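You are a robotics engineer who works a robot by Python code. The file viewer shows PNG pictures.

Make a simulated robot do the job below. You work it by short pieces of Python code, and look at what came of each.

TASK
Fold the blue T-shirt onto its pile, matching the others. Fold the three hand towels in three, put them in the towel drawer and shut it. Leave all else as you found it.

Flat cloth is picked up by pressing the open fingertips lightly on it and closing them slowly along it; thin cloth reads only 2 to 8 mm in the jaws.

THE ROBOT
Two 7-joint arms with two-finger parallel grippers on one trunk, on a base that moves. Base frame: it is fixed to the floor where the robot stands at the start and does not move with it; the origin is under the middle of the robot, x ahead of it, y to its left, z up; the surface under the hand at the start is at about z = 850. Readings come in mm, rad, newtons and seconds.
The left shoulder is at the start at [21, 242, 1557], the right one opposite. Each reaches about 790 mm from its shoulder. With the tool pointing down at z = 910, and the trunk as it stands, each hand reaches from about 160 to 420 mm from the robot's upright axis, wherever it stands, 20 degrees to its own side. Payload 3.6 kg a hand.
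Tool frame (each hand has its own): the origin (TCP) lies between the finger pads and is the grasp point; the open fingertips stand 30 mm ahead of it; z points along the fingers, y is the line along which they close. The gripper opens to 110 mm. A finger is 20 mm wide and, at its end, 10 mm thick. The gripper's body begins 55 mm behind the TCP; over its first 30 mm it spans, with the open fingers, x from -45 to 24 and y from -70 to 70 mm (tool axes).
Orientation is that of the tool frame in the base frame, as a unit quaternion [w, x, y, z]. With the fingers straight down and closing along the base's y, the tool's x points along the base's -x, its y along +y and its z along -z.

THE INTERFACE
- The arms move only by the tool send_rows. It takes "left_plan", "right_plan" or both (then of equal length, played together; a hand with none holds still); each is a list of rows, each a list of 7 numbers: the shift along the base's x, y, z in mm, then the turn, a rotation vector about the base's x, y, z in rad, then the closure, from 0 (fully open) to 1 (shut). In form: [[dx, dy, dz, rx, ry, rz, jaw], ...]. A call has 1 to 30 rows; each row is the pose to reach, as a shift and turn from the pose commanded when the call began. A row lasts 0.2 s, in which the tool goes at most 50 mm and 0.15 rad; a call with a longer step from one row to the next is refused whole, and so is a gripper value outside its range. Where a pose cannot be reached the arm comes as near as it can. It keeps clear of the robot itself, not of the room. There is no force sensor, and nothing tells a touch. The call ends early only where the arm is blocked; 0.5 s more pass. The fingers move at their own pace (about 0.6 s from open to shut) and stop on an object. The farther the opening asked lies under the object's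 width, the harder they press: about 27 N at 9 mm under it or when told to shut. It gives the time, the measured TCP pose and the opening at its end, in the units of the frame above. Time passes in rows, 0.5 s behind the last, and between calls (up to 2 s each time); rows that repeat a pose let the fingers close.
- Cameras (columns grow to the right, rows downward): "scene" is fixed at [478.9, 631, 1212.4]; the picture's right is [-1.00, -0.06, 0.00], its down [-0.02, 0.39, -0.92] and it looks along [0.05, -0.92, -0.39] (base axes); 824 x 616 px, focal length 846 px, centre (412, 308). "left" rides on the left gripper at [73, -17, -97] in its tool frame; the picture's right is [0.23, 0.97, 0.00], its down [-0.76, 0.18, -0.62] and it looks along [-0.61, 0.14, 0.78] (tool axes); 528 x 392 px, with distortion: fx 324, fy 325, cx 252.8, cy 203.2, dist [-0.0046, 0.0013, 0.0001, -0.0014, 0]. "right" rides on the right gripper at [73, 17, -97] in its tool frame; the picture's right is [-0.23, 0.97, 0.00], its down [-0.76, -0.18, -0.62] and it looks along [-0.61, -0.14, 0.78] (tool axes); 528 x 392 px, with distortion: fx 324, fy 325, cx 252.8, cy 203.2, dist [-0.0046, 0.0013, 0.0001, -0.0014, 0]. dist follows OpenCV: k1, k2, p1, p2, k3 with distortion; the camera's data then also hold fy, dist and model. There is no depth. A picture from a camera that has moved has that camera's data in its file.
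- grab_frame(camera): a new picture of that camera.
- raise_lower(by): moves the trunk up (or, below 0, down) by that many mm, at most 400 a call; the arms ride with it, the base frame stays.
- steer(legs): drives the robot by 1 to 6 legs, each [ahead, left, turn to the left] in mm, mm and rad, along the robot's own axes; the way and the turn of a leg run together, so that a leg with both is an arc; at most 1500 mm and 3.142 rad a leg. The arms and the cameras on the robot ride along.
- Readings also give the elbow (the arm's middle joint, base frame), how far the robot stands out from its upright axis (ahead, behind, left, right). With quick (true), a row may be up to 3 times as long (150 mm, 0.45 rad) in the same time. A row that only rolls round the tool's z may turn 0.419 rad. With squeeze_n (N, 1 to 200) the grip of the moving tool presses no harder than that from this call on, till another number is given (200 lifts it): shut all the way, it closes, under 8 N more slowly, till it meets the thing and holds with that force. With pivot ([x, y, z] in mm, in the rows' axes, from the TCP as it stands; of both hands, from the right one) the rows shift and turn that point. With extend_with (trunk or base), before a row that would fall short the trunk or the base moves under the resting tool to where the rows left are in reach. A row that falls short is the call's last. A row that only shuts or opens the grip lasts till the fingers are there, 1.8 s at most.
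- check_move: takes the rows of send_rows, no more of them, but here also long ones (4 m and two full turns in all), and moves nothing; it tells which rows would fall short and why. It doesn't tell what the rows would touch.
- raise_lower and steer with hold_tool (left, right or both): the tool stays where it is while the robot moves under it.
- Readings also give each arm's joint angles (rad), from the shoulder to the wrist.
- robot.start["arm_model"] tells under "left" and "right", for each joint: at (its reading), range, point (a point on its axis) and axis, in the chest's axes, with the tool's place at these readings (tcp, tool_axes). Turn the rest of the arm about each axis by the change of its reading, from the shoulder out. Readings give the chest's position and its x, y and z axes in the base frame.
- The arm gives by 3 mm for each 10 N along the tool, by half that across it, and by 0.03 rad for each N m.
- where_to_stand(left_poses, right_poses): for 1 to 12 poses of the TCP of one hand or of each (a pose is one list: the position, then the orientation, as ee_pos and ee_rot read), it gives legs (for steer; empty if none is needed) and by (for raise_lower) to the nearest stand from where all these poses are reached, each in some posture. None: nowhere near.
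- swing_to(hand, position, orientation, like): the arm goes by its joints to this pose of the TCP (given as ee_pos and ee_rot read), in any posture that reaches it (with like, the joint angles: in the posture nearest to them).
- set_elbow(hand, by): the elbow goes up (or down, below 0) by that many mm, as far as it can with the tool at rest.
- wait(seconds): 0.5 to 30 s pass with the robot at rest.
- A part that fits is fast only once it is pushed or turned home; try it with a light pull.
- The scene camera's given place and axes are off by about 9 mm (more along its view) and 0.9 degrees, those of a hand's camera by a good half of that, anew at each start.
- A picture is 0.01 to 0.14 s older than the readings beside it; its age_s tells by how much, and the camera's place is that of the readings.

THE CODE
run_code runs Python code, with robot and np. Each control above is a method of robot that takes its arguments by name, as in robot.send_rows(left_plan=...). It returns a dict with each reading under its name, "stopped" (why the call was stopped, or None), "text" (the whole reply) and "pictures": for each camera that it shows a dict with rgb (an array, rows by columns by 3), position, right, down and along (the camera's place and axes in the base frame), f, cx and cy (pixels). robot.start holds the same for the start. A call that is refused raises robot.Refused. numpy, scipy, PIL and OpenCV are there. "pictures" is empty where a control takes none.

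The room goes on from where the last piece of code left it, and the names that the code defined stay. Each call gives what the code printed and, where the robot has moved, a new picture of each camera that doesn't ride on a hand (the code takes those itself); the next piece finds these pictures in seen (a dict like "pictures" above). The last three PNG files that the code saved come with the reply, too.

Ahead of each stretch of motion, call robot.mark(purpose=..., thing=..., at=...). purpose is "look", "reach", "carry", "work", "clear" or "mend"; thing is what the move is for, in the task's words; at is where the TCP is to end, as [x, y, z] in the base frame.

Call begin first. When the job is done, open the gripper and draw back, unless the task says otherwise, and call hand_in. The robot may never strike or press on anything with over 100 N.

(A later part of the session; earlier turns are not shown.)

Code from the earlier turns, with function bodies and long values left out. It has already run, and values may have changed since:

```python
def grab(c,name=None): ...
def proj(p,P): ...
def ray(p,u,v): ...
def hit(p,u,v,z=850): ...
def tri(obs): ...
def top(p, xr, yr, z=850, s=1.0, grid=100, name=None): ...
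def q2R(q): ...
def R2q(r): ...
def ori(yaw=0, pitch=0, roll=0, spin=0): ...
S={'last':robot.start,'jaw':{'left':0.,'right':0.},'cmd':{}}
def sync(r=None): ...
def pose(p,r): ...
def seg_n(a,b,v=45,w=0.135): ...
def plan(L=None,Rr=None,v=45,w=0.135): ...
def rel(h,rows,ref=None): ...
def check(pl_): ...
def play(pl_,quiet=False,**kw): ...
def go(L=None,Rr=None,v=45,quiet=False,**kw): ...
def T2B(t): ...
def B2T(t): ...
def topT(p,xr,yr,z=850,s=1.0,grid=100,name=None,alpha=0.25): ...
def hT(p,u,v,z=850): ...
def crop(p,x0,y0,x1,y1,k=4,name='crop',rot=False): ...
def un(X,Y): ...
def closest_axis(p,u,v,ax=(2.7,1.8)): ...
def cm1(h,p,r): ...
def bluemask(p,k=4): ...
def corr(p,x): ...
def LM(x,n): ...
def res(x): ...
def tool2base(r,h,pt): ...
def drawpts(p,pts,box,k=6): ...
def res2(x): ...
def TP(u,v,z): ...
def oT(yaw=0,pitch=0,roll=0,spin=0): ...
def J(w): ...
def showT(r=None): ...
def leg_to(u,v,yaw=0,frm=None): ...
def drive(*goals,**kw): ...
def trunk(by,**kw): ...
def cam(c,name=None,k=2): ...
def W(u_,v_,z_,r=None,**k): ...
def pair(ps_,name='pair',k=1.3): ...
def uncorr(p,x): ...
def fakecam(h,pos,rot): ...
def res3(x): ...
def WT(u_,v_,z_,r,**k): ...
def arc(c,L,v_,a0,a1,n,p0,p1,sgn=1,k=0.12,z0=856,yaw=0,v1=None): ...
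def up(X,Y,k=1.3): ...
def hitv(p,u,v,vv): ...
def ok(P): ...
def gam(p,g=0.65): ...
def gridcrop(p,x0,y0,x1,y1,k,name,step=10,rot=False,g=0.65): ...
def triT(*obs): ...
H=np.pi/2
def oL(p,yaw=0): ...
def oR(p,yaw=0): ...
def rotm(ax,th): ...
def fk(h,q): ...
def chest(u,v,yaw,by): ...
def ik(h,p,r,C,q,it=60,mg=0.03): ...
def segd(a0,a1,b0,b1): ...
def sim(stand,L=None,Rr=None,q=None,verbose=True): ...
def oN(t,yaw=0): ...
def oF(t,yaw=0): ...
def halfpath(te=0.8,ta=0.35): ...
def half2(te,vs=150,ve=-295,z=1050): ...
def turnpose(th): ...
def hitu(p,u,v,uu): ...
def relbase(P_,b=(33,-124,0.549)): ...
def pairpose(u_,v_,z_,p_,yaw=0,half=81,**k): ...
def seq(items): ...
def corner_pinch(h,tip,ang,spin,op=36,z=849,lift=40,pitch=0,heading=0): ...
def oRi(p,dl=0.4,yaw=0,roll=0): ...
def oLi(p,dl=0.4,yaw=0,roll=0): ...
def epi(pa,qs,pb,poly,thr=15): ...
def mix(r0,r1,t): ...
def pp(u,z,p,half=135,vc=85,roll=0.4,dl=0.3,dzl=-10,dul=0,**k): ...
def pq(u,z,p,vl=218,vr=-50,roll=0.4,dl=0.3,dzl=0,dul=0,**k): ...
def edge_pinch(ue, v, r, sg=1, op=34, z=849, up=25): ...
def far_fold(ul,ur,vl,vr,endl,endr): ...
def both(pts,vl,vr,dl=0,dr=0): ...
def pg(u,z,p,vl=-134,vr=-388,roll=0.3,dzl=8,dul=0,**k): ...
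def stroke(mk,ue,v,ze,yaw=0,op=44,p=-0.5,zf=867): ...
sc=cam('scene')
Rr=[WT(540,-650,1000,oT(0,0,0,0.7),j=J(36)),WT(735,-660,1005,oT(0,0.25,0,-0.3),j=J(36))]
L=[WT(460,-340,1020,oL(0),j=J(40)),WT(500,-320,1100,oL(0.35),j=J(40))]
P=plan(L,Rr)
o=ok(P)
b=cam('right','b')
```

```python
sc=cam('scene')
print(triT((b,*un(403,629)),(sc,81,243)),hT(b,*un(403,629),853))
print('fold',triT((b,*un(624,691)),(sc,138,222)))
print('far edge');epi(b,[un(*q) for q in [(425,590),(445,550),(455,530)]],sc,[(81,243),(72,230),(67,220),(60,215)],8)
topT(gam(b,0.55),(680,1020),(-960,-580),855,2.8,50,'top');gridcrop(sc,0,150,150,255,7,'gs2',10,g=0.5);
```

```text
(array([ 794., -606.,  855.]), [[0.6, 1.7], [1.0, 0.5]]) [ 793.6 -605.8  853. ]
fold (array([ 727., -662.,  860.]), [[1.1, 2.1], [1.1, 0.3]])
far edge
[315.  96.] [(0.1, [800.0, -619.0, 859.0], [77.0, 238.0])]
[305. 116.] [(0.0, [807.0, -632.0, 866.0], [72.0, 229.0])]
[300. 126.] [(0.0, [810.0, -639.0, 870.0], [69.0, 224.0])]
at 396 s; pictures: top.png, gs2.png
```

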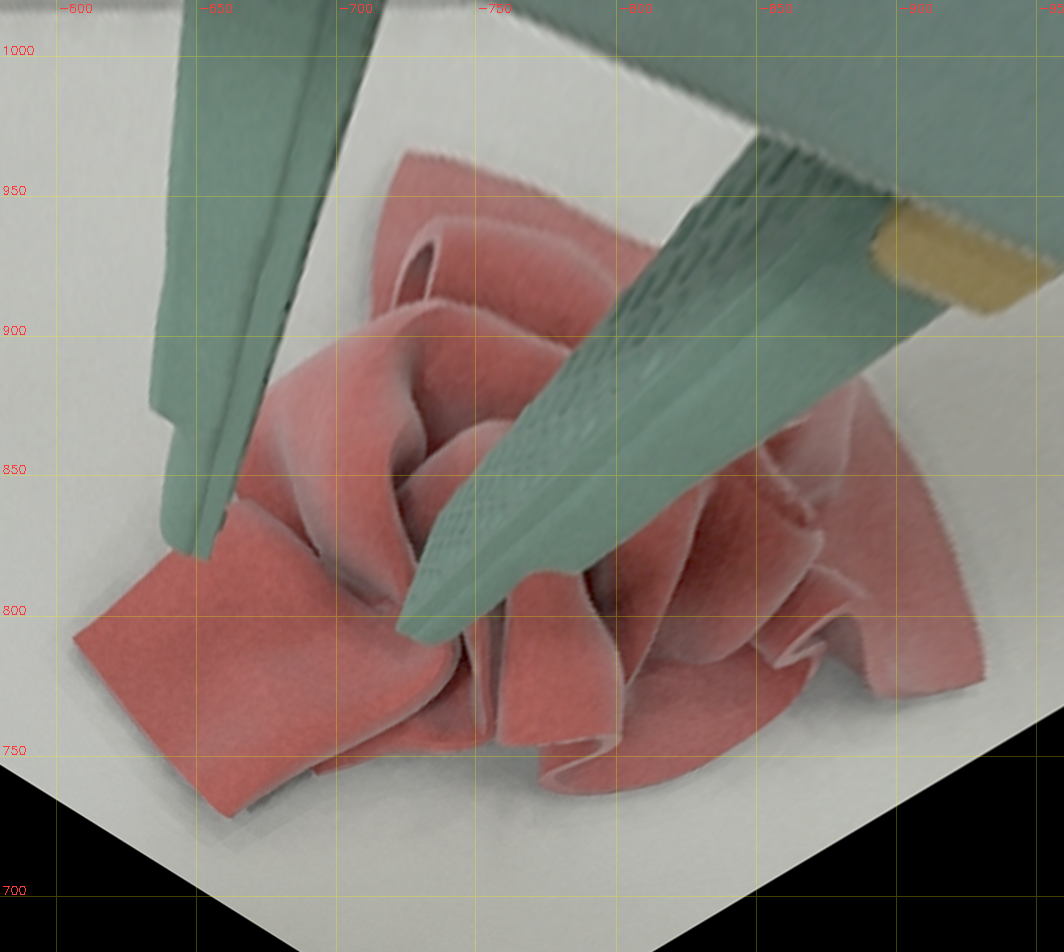

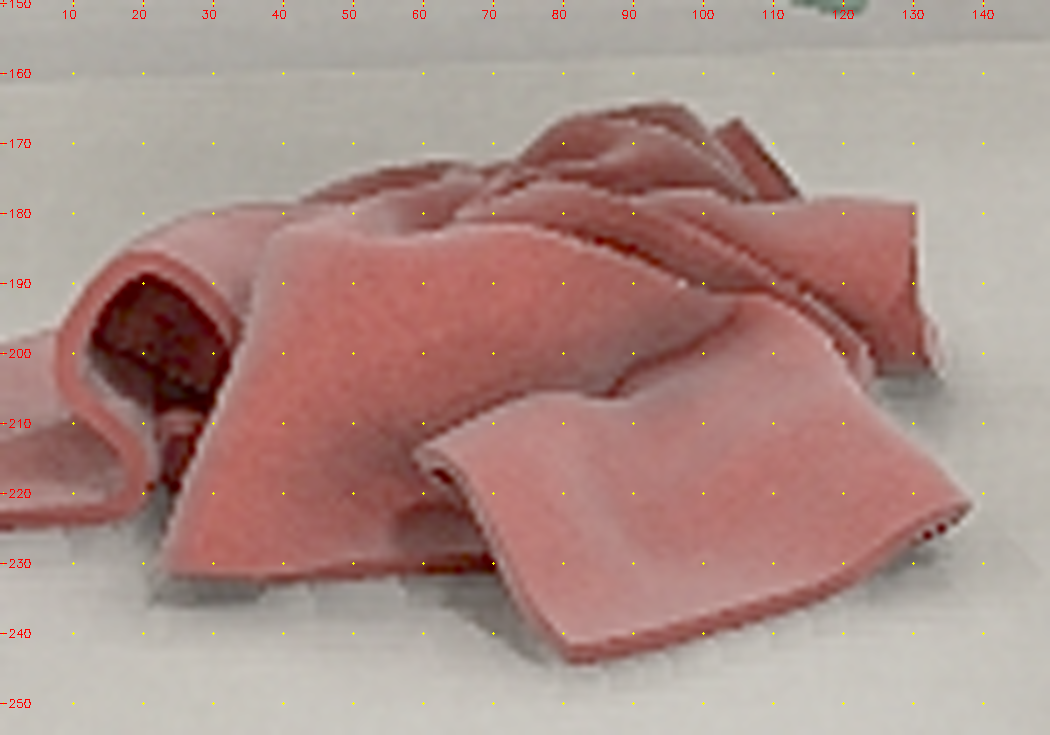

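```python
ang=np.radians(-102);d=np.array([np.cos(ang),np.sin(ang)])
for pit in (0.2,0.25,0.3,0.35):
    Rp=corner_pinch('right',np.array([794+5,-607])+1*d,ang,ang+H,op=34,z=847.5+9*np.sin(pit),lift=50,pitch=pit,heading=ang+H)
    Rp[0]=WT(793,-634,895,Rp[0]['r'],j=J(34),v=30)
    P=plan(None,Rp);o=ok(P);print(pit,o)
    if o[0]: break
if o[0]:
    robot.mark(purpose='reach',thing='red hand towel',at=[float(x) for x in Rp[2]['p']])
    go(None,Rp[:4]);b0=cam('right','b0')
    if S['last']['right_gripper_width']>1.5: go(None,Rp[4:])
b=cam('right','b');sc=cam('scene');crop(sc,0,110,185,260,5,'sc0');
```

```text
0.2 (False, 'right hand would fall short: row 3, 4, 5, 6, 7, 8, 9, 10, 11, 12, 13, 14, 15, 16, 17, 18, 19 (row 3: the arm is stretched; short by 14.0 mm and 0.017 rad; the last pose is in reach with the trunk moved by -150.0 mm; with extend_with the robot looks for a place from which the rows are in reach)')
0.25 (False, 'right hand would fall short: row 3, 4, 5, 6, 7, 8, 9, 10, 11, 12, 13, 14, 15, 16, 17 (row 3: the arm is stretched; short by 5.0 mm and 0.0 rad; another posture of the arm reaches the last pose; with extend_with the robot looks for a place from which the rows are in reach)')
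0.3 (False, 'right hand would fall short: row 7, 8, 9, 10 (row 7: the arm is stretched; short by 12.0 mm and 0.0 rad; another posture of the arm reaches the last pose; with extend_with the robot looks for a place from which the rows are in reach)')
0.35 (True, 'every row is in reach')
  off right [-0.6  2.5  2.3] 0.007
t 399.3 stopped None | baseT [  84. -488.] 0.004 chestT [ 129. -487. 1210.] bow 0.128
   left [ 488.9 -318.  1077.9] w 40.7 elbow [ 377.  -33. 1242.] [ 1.84  0.84 -1.54  2.34  2.02 -1.92  0.55]
   right [ 781.2 -639.4  881.1] w 0.0 elbow [ 446. -719. 1106.] [ 1.33  0.05 -1.1   0.53  1.18 -1.39  1.08]
at 399 s; pictures: scene, b0.png, b.png, sc0.png
```

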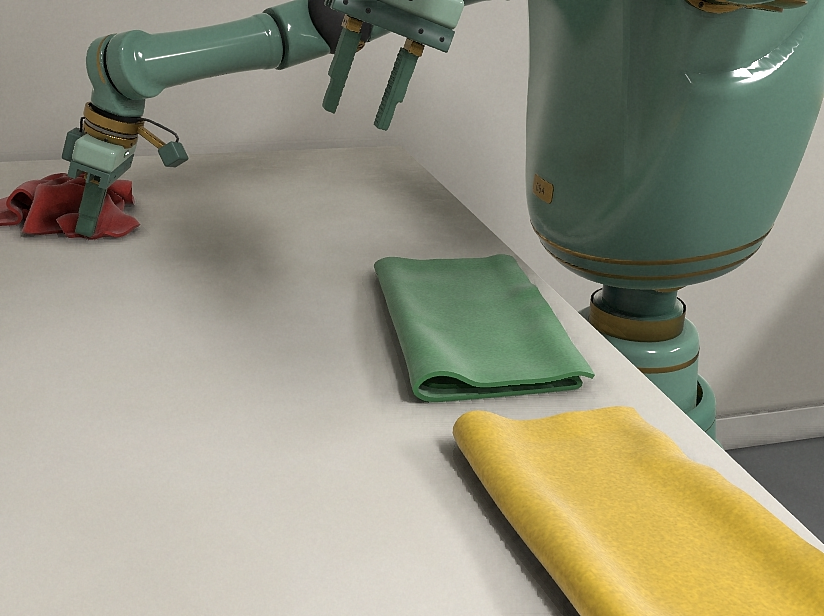

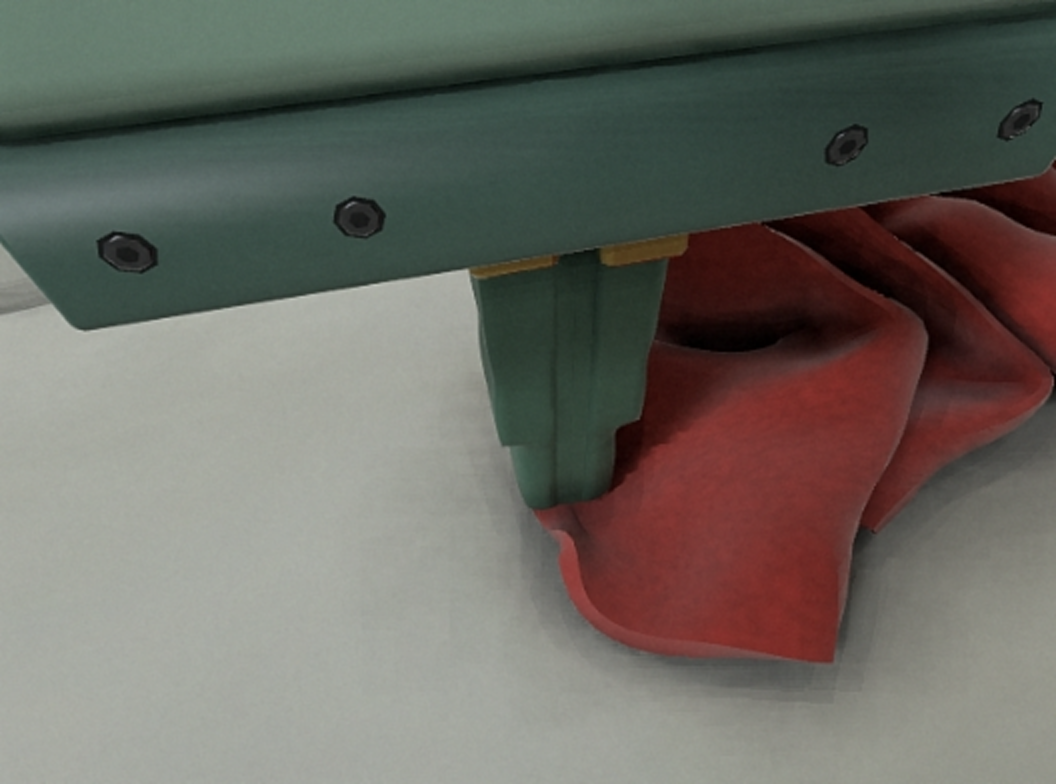

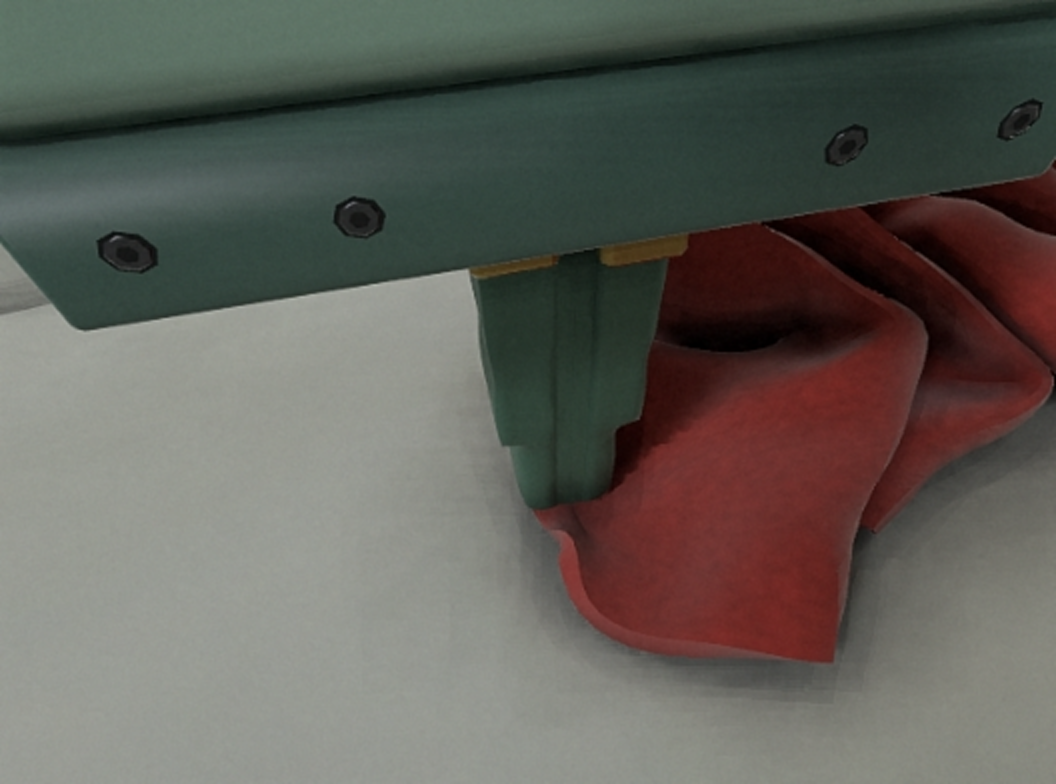

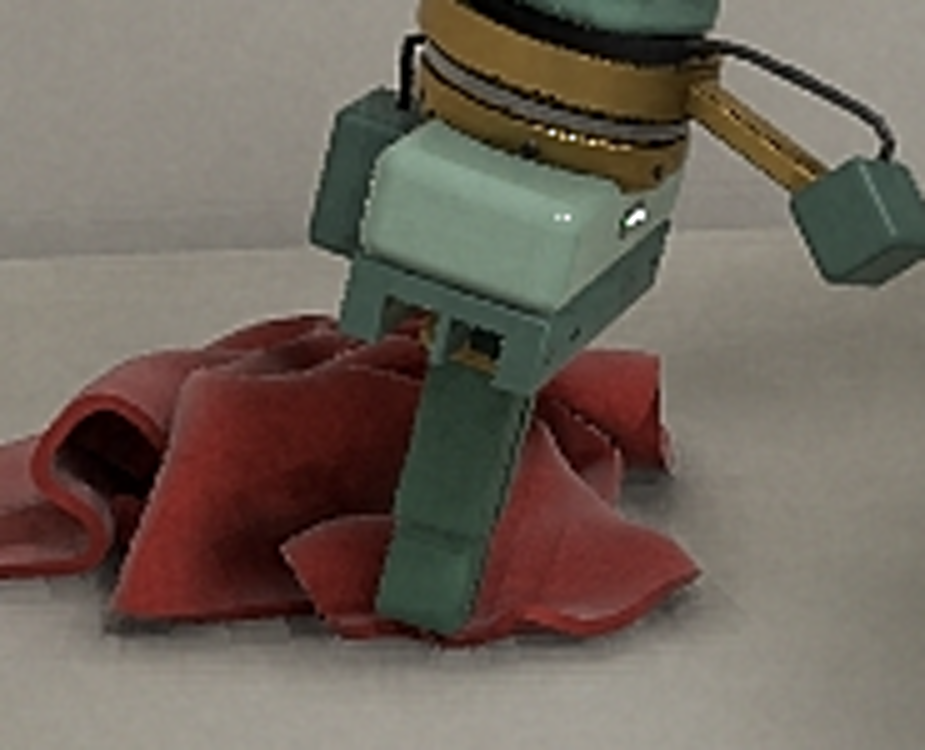

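```python
Rr=[WT(745,-605,849.5,oT(-0.1,0.25,0,0),v=20),WT(685,-565,848.5,oT(0.2,0.08,0,0),v=20),WT(672,-585,915,oT(0.45,0.03,0,0),j=J(36),v=25)]
P=plan(None,Rr);o=ok(P);print(o)
if o[0]:
    robot.mark(purpose='mend',thing='red hand towel',at=[float(x) for x in Rr[1]['p']])
    play(P)
b=cam('right','b');sc=cam('scene');crop(sc,0,110,260,280,4,'sc0');
```

```text
(True, 'every row is in reach')
t 401.8 stopped None | baseT [  84. -488.] 0.004 chestT [ 130. -487. 1209.] bow 0.129
   left [ 489.6 -318.5 1078. ] w 40.7 elbow [ 377.  -33. 1242.] [ 1.85  0.84 -1.53  2.34  2.02 -1.92  0.55]
   right [ 670.4 -585.6  943.4] w 36.0 elbow [ 442. -769. 1099.] [ 1.3   0.21 -1.08  1.13  1.75 -2.12  1.05]
at 402 s; pictures: scene, b.png, sc0.png
```

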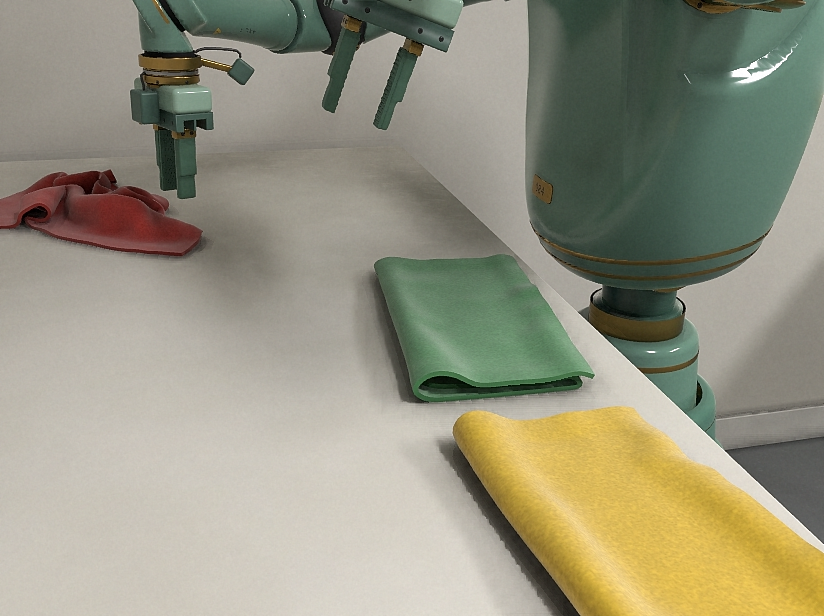

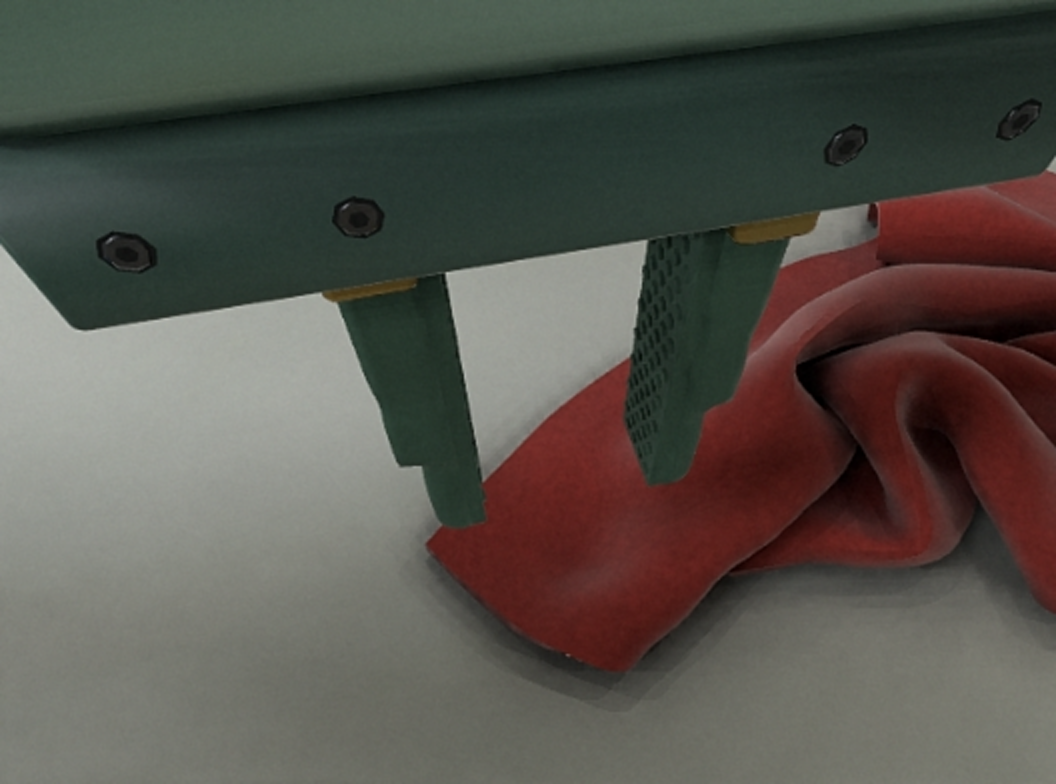

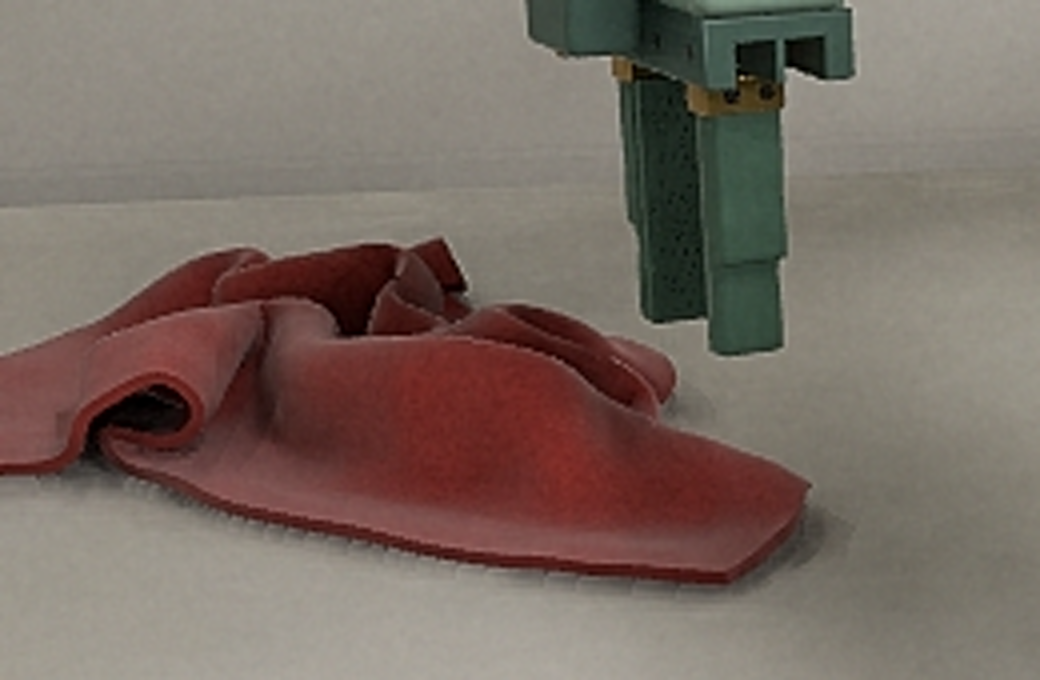

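```python
print(triT((b,*un(426,546)),(sc,731/4,110+574/4)),hT(b,*un(426,546),853))
print('far edge',hT(b,*un(485,484),853),hT(b,*un(560,405),853),'near edge');epi(b,[un(*q) for q in [(470,590),(520,632),(580,662),(625,672)]],sc,[(731/4,110+574/4),(760/4,110+548/4),(790/4,110+515/4),(810/4,110+485/4)],8)
topT(gam(b,0.55),(580,900),(-800,-520),854,3,20,'top');
```

```text
(array([ 673., -540.,  856.]), [[0.3, -0.8], [-0.4, -0.1]]) [ 674.6 -538.9  853. ]
far edge [ 701.  -551.2  853. ] [ 740.4 -569.4  853. ] near edge
[292.  96.] []
[267.  75.] []
[237.  60.] [(0.1, [647.0, -595.0, 864.0], [202.0, 231.0])]
[215.  55.] []
at 402 s; pictures: top.png
```

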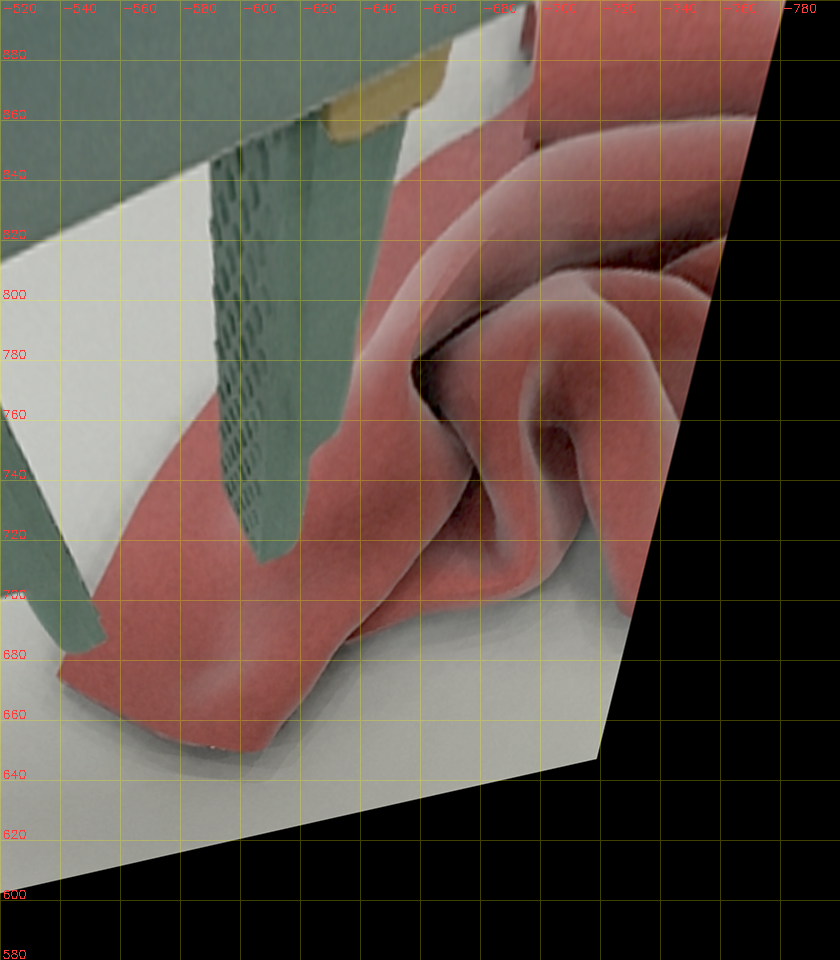

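```python
an=np.radians(-25);d=np.array([np.cos(an),np.sin(an)]);n=np.array([d[1],-d[0]]);c0=np.array([674,-539])+15*n+25*d;c1=c0+9*d
r=oT(0,0,0,an+H)
Rp=[WT(*c0,878,r,j=J(34),v=30),WT(*c0,848.5,r,v=12),WT(*c1,848.5,r,j=1,n=7),dict(n=1),WT(*c1,900,r,v=18)]
P=plan(None,Rp);o=ok(P);print(o,c0,c1)
if o[0]:
    robot.mark(purpose='reach',thing='red hand towel',at=[float(x) for x in Rp[2]['p']])
    go(None,Rp[:4]);b0=cam('right','b0')
    if S['last']['right_gripper_width']>1.5: go(None,Rp[4:])
b=cam('right','b');sc=cam('scene');crop(sc,0,110,260,280,4,'sc0');
```

```text
(True, 'every row is in reach') [ 690.318 -563.16 ] [ 698.475 -566.964]
t 405.2 stopped None | baseT [  84. -488.] 0.004 chestT [ 130. -487. 1209.] bow 0.128
   left [ 489.2 -318.4 1078.1] w 40.7 elbow [ 377.  -33. 1242.] [ 1.84  0.84 -1.53  2.34  2.02 -1.92  0.55]
   right [ 697.5 -565.8  880.3] w 6.1 elbow [ 442. -700. 1098.] [ 1.3  -0.01 -1.05  0.65  1.51 -1.86  0.02]
t 406.3 stopped None | baseT [  84. -488.] 0.004 chestT [ 130. -487. 1209.] bow 0.129
   left [ 489.7 -318.6 1078. ] w 40.7 elbow [ 377.  -33. 1242.] [ 1.85  0.84 -1.53  2.34  2.02 -1.92  0.55]
   right [ 698.  -567.3  929.3] w 6.1 elbow [ 448. -715. 1111.] [ 1.34  0.04 -1.01  0.78  1.61 -2.04  0.17]
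at 407 s; pictures: scene, b0.png, b.png, sc0.png
```

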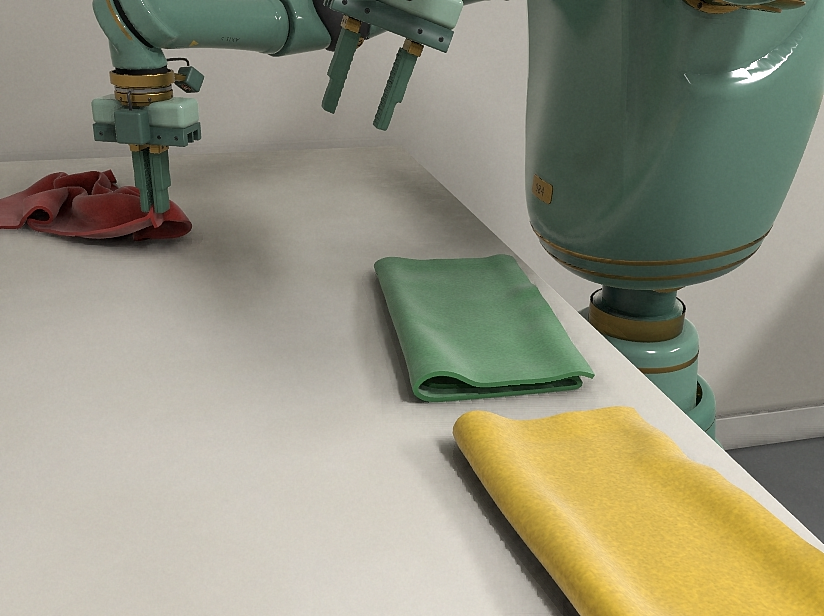

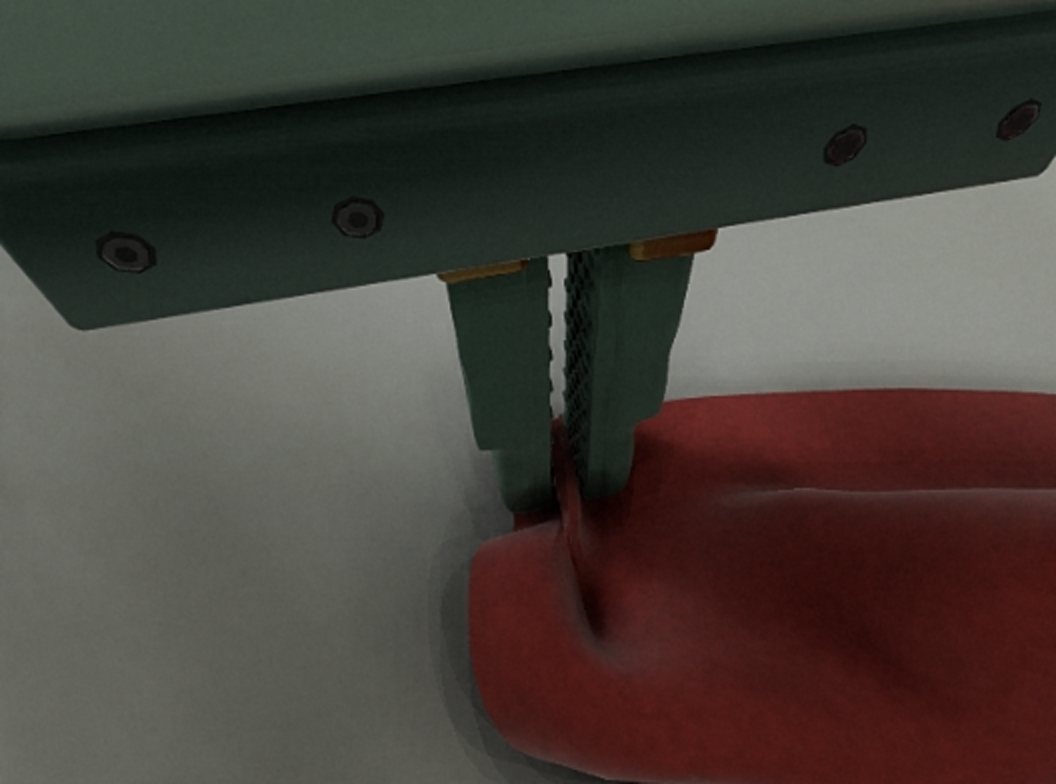

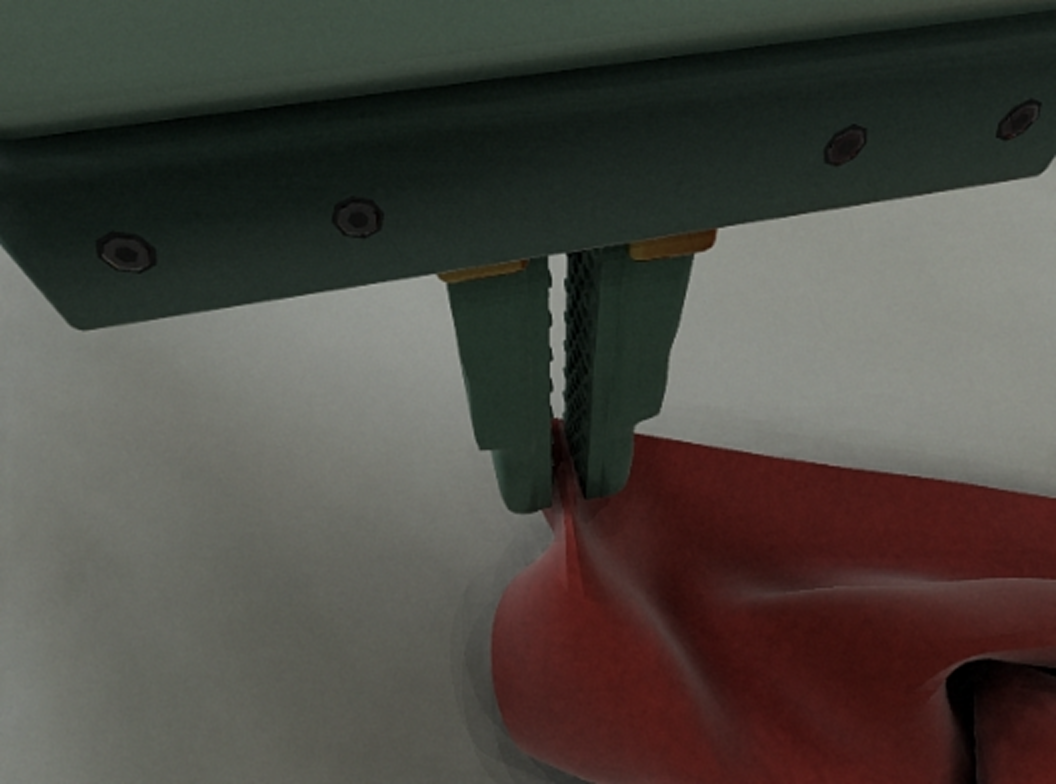

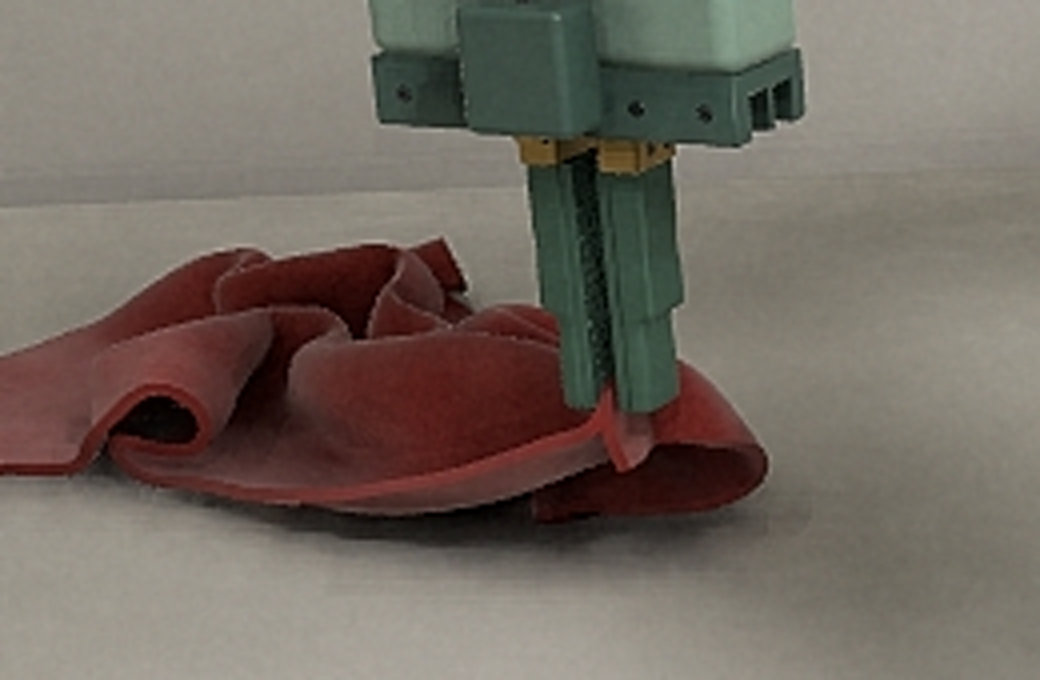

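```python
r0=S['cmd']['right'][1];r1=oT(0,0.7,0,1.85);l0=S['cmd']['left'][1];l1=oT(-1.1,1.45)
Rr=[WT(695,-580,1000,mix(r0,r1,0.2),v=25),WT(680,-620,1200,mix(r0,r1,0.6),v=35),WT(660,-640,1390,r1,v=30)]
L=[WT(530,-350,1075,mix(l0,l1,0.25)),WT(570,-420,1110,mix(l0,l1,0.65),j=J(40)),WT(590,-495,1125,l1,j=J(40))]
P=plan(L,Rr);o=ok(P);print(o,len(P['left']))
sim((84,-488,0,-350),[dict(p=x[0],r=x[1]) for x in P['left'][::2]+P['left'][-1:]],[dict(p=x[0],r=x[1]) for x in P['right'][::2]+P['right'][-1:]]);
```

```text
(True, 'every row is in reach') 18
0  l e  0 q[ 1.8  0.9 -1.5  2.3  2.  -1.9  0.5] el[ 374.  -27. 1235.] r e  0 q[ 1.3  0.1 -1.   0.9  1.7 -2.1  0.2] el[ 452. -727. 1112.] gap 315
1  l e  0 q[ 1.8  0.9 -1.4  2.3  2.  -1.7  0.4] el[ 366.  -18. 1222.] r e  0 q[ 1.4  0.1 -1.   1.   1.7 -2.2  0.3] el[ 454. -743. 1122.] gap 298
2  l e  0 q[ 1.7  0.9 -1.3  2.3  1.9 -1.6  0.4] el[ 359.  -11. 1209.] r e  0 q[ 1.4  0.2 -1.   1.1  1.8 -2.3  0.4] el[ 457. -756. 1137.] gap 284
3  l e  0 q[ 1.6  1.  -1.2  2.2  1.8 -1.4  0.3] el[ 355.   -8. 1192.] r e  0 q[ 1.5  0.2 -1.   1.3  2.  -2.5  0.4] el[ 460. -777. 1166.] gap 271
4  l e  0 q[ 1.5  1.  -1.2  2.2  1.7 -1.2  0.2] el[ 353.   -8. 1174.] r e  0 q[ 1.6  0.3 -1.   1.4  2.1 -2.6  0.4] el[ 459. -794. 1203.] gap 264
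5  l e  0 q[ 1.4  0.9 -1.1  2.2  1.7 -1.   0.2] el[ 353.  -11. 1155.] r e  0 q[ 1.8  0.3 -1.   1.4  2.2 -2.6  0.4] el[ 454. -806. 1240.] gap 266
6  l e  0 q[ 1.3  0.9 -1.1  2.2  1.5 -0.9  0.2] el[ 356.  -18. 1135.] r e  0 q[ 1.9  0.3 -1.   1.4  2.2 -2.7  0.3] el[ 449. -809. 1269.] gap 275
7  l e  0 q[ 1.2  0.8 -1.1  2.2  1.4 -0.7  0.3] el[ 359.  -29. 1112.] r e  0 q[ 1.9  0.3 -0.9  1.4  2.3 -2.7  0.3] el[ 442. -808. 1295.] gap 294
8  l e  0 q[ 1.1  0.8 -1.   2.1  1.2 -0.6  0.3] el[ 361.  -45. 1085.] r e  0 q[ 2.   0.3 -0.9  1.3  2.3 -2.8  0.2] el[ 435. -802. 1320.] gap 322
9  l e  0 q[ 1.1  0.7 -1.   2.1  1.2 -0.5  0.3] el[ 361.  -55. 1069.] r e  0 q[ 2.1  0.3 -0.8  1.3  2.2 -2.8  0.1] el[ 431. -797. 1331.] gap 338
at 407 s; pictures: scene
```

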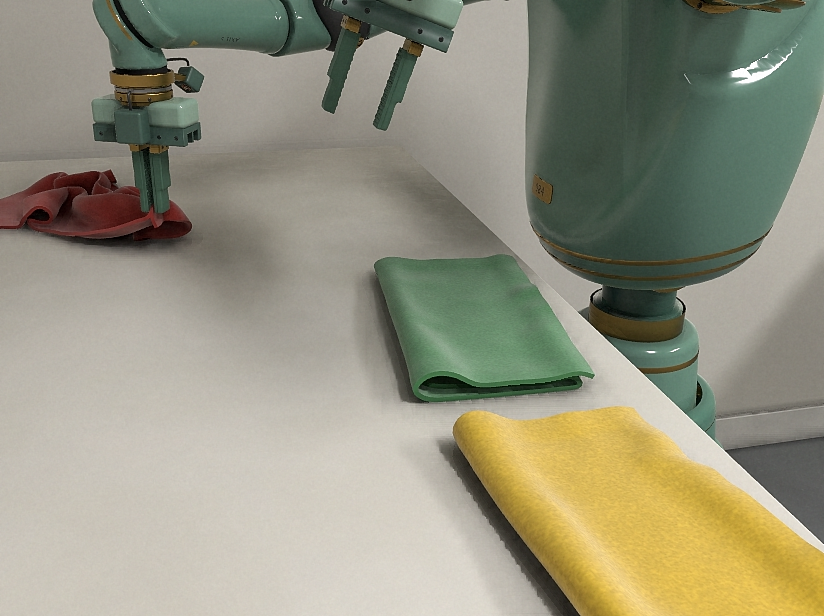

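```python
Rr[-1]=WT(660,-640,1398,r1,v=30)
P=plan(L,Rr);o=ok(P);print(o)
if o[0]:
    robot.mark(purpose='carry',thing='red hand towel',at=[float(x) for x in Rr[-1]['p']])
    play(P)
a=cam('left','a');b=cam('right','b');sc=cam('scene');crop(gam(sc,0.6),60,0,360,260,4,'sc0');
```

```text
(True, 'every row is in reach')
t 411.4 stopped None | baseT [  84. -488.] 0.004 chestT [ 130. -487. 1210.] bow 0.128
   left [ 576.3 -468.7 1127.8] w 40.7 elbow [ 357.  -57. 1069.] [ 1.04  0.72 -0.98  2.1   1.17 -0.52  0.29]
   right [ 640.1 -641.3 1419.7] w 5.9 elbow [ 409. -817. 1361.] [ 2.19  0.37 -1.06  1.26  2.17 -2.44 -0.12]
at 412 s; pictures: scene, a.png, b.png, sc0.png
```

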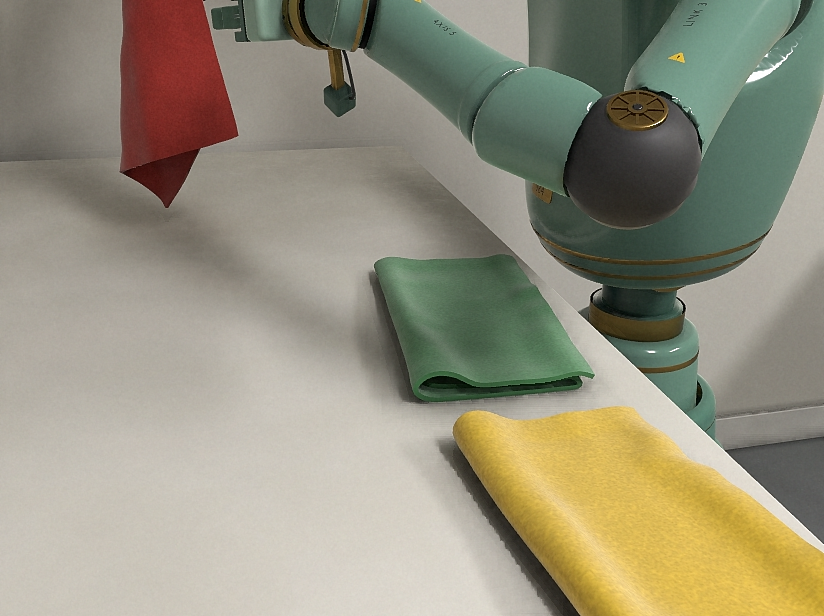

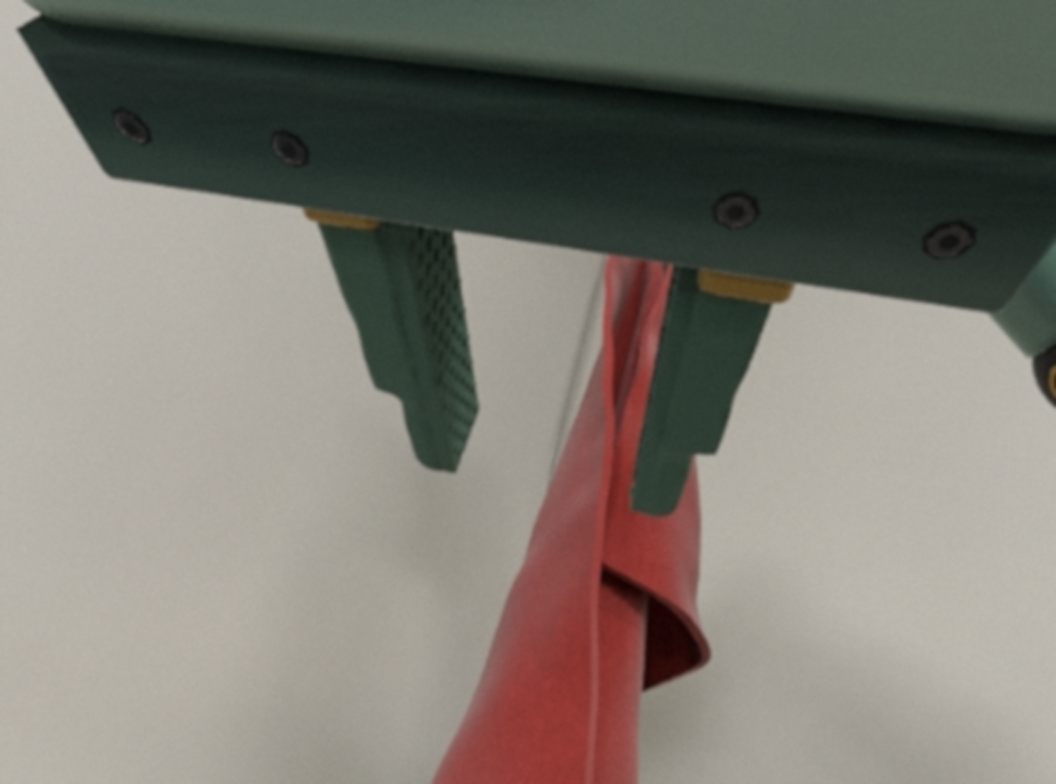

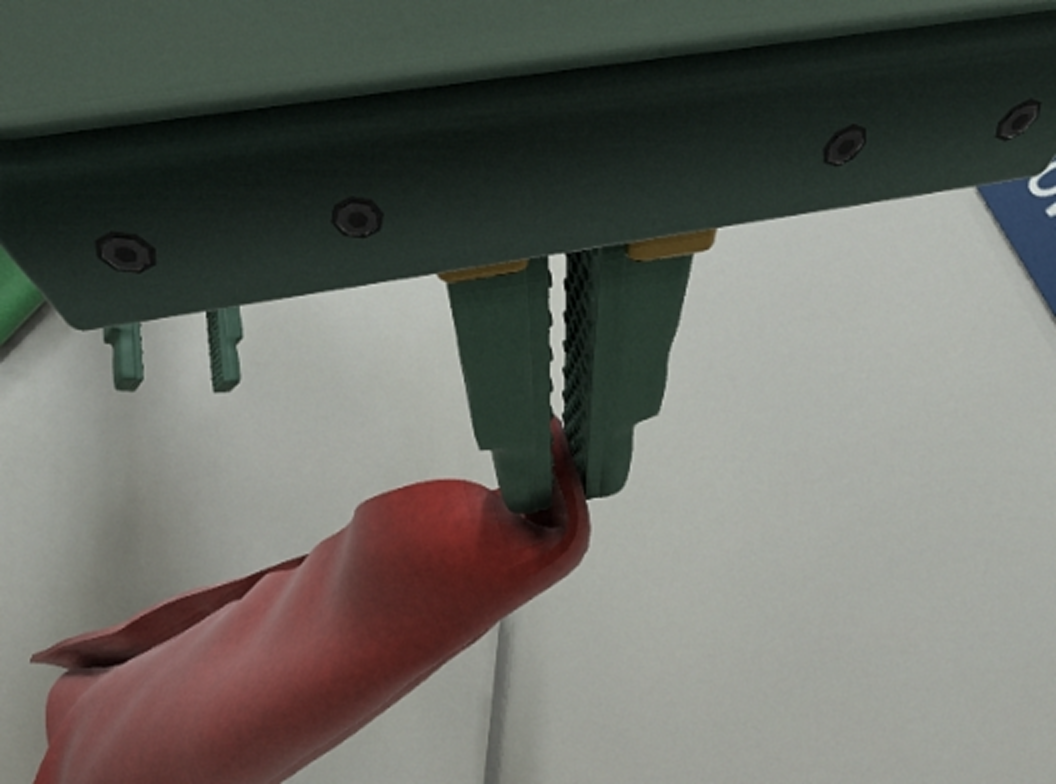

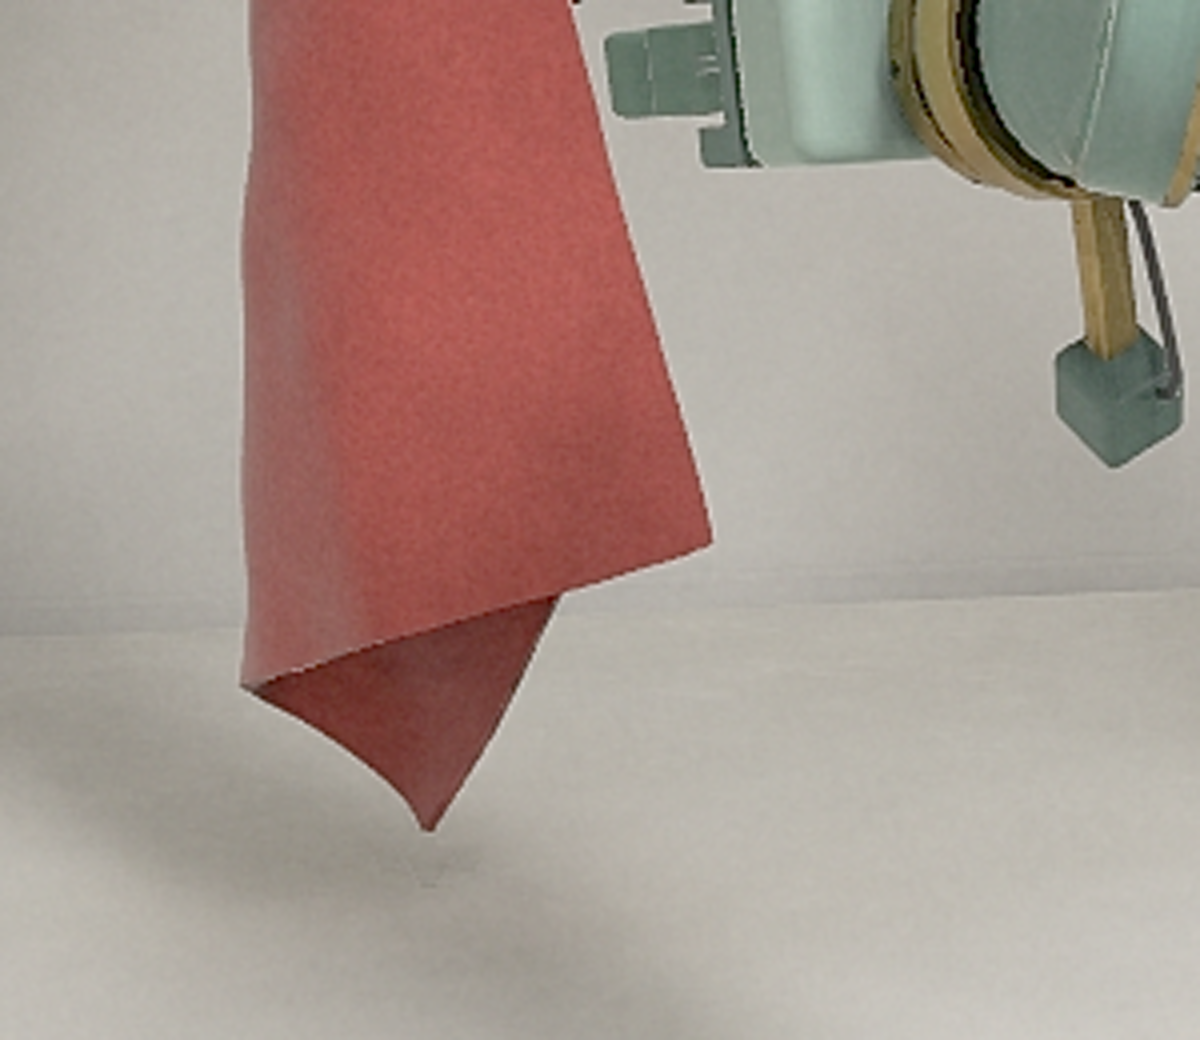

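```python
a=cam('left');b=cam('right');sc=cam('scene');gridcrop(a,150,0,330,270,4,'ga',20,True,0.6);gridcrop(b,250,0,528,220,4,'gb',20,True,0.6);gridcrop(sc,80,0,280,230,4,'gs',20,g=0.6);
```

```text
at 414 s; pictures: ga.png, gb.png, gs.png
```

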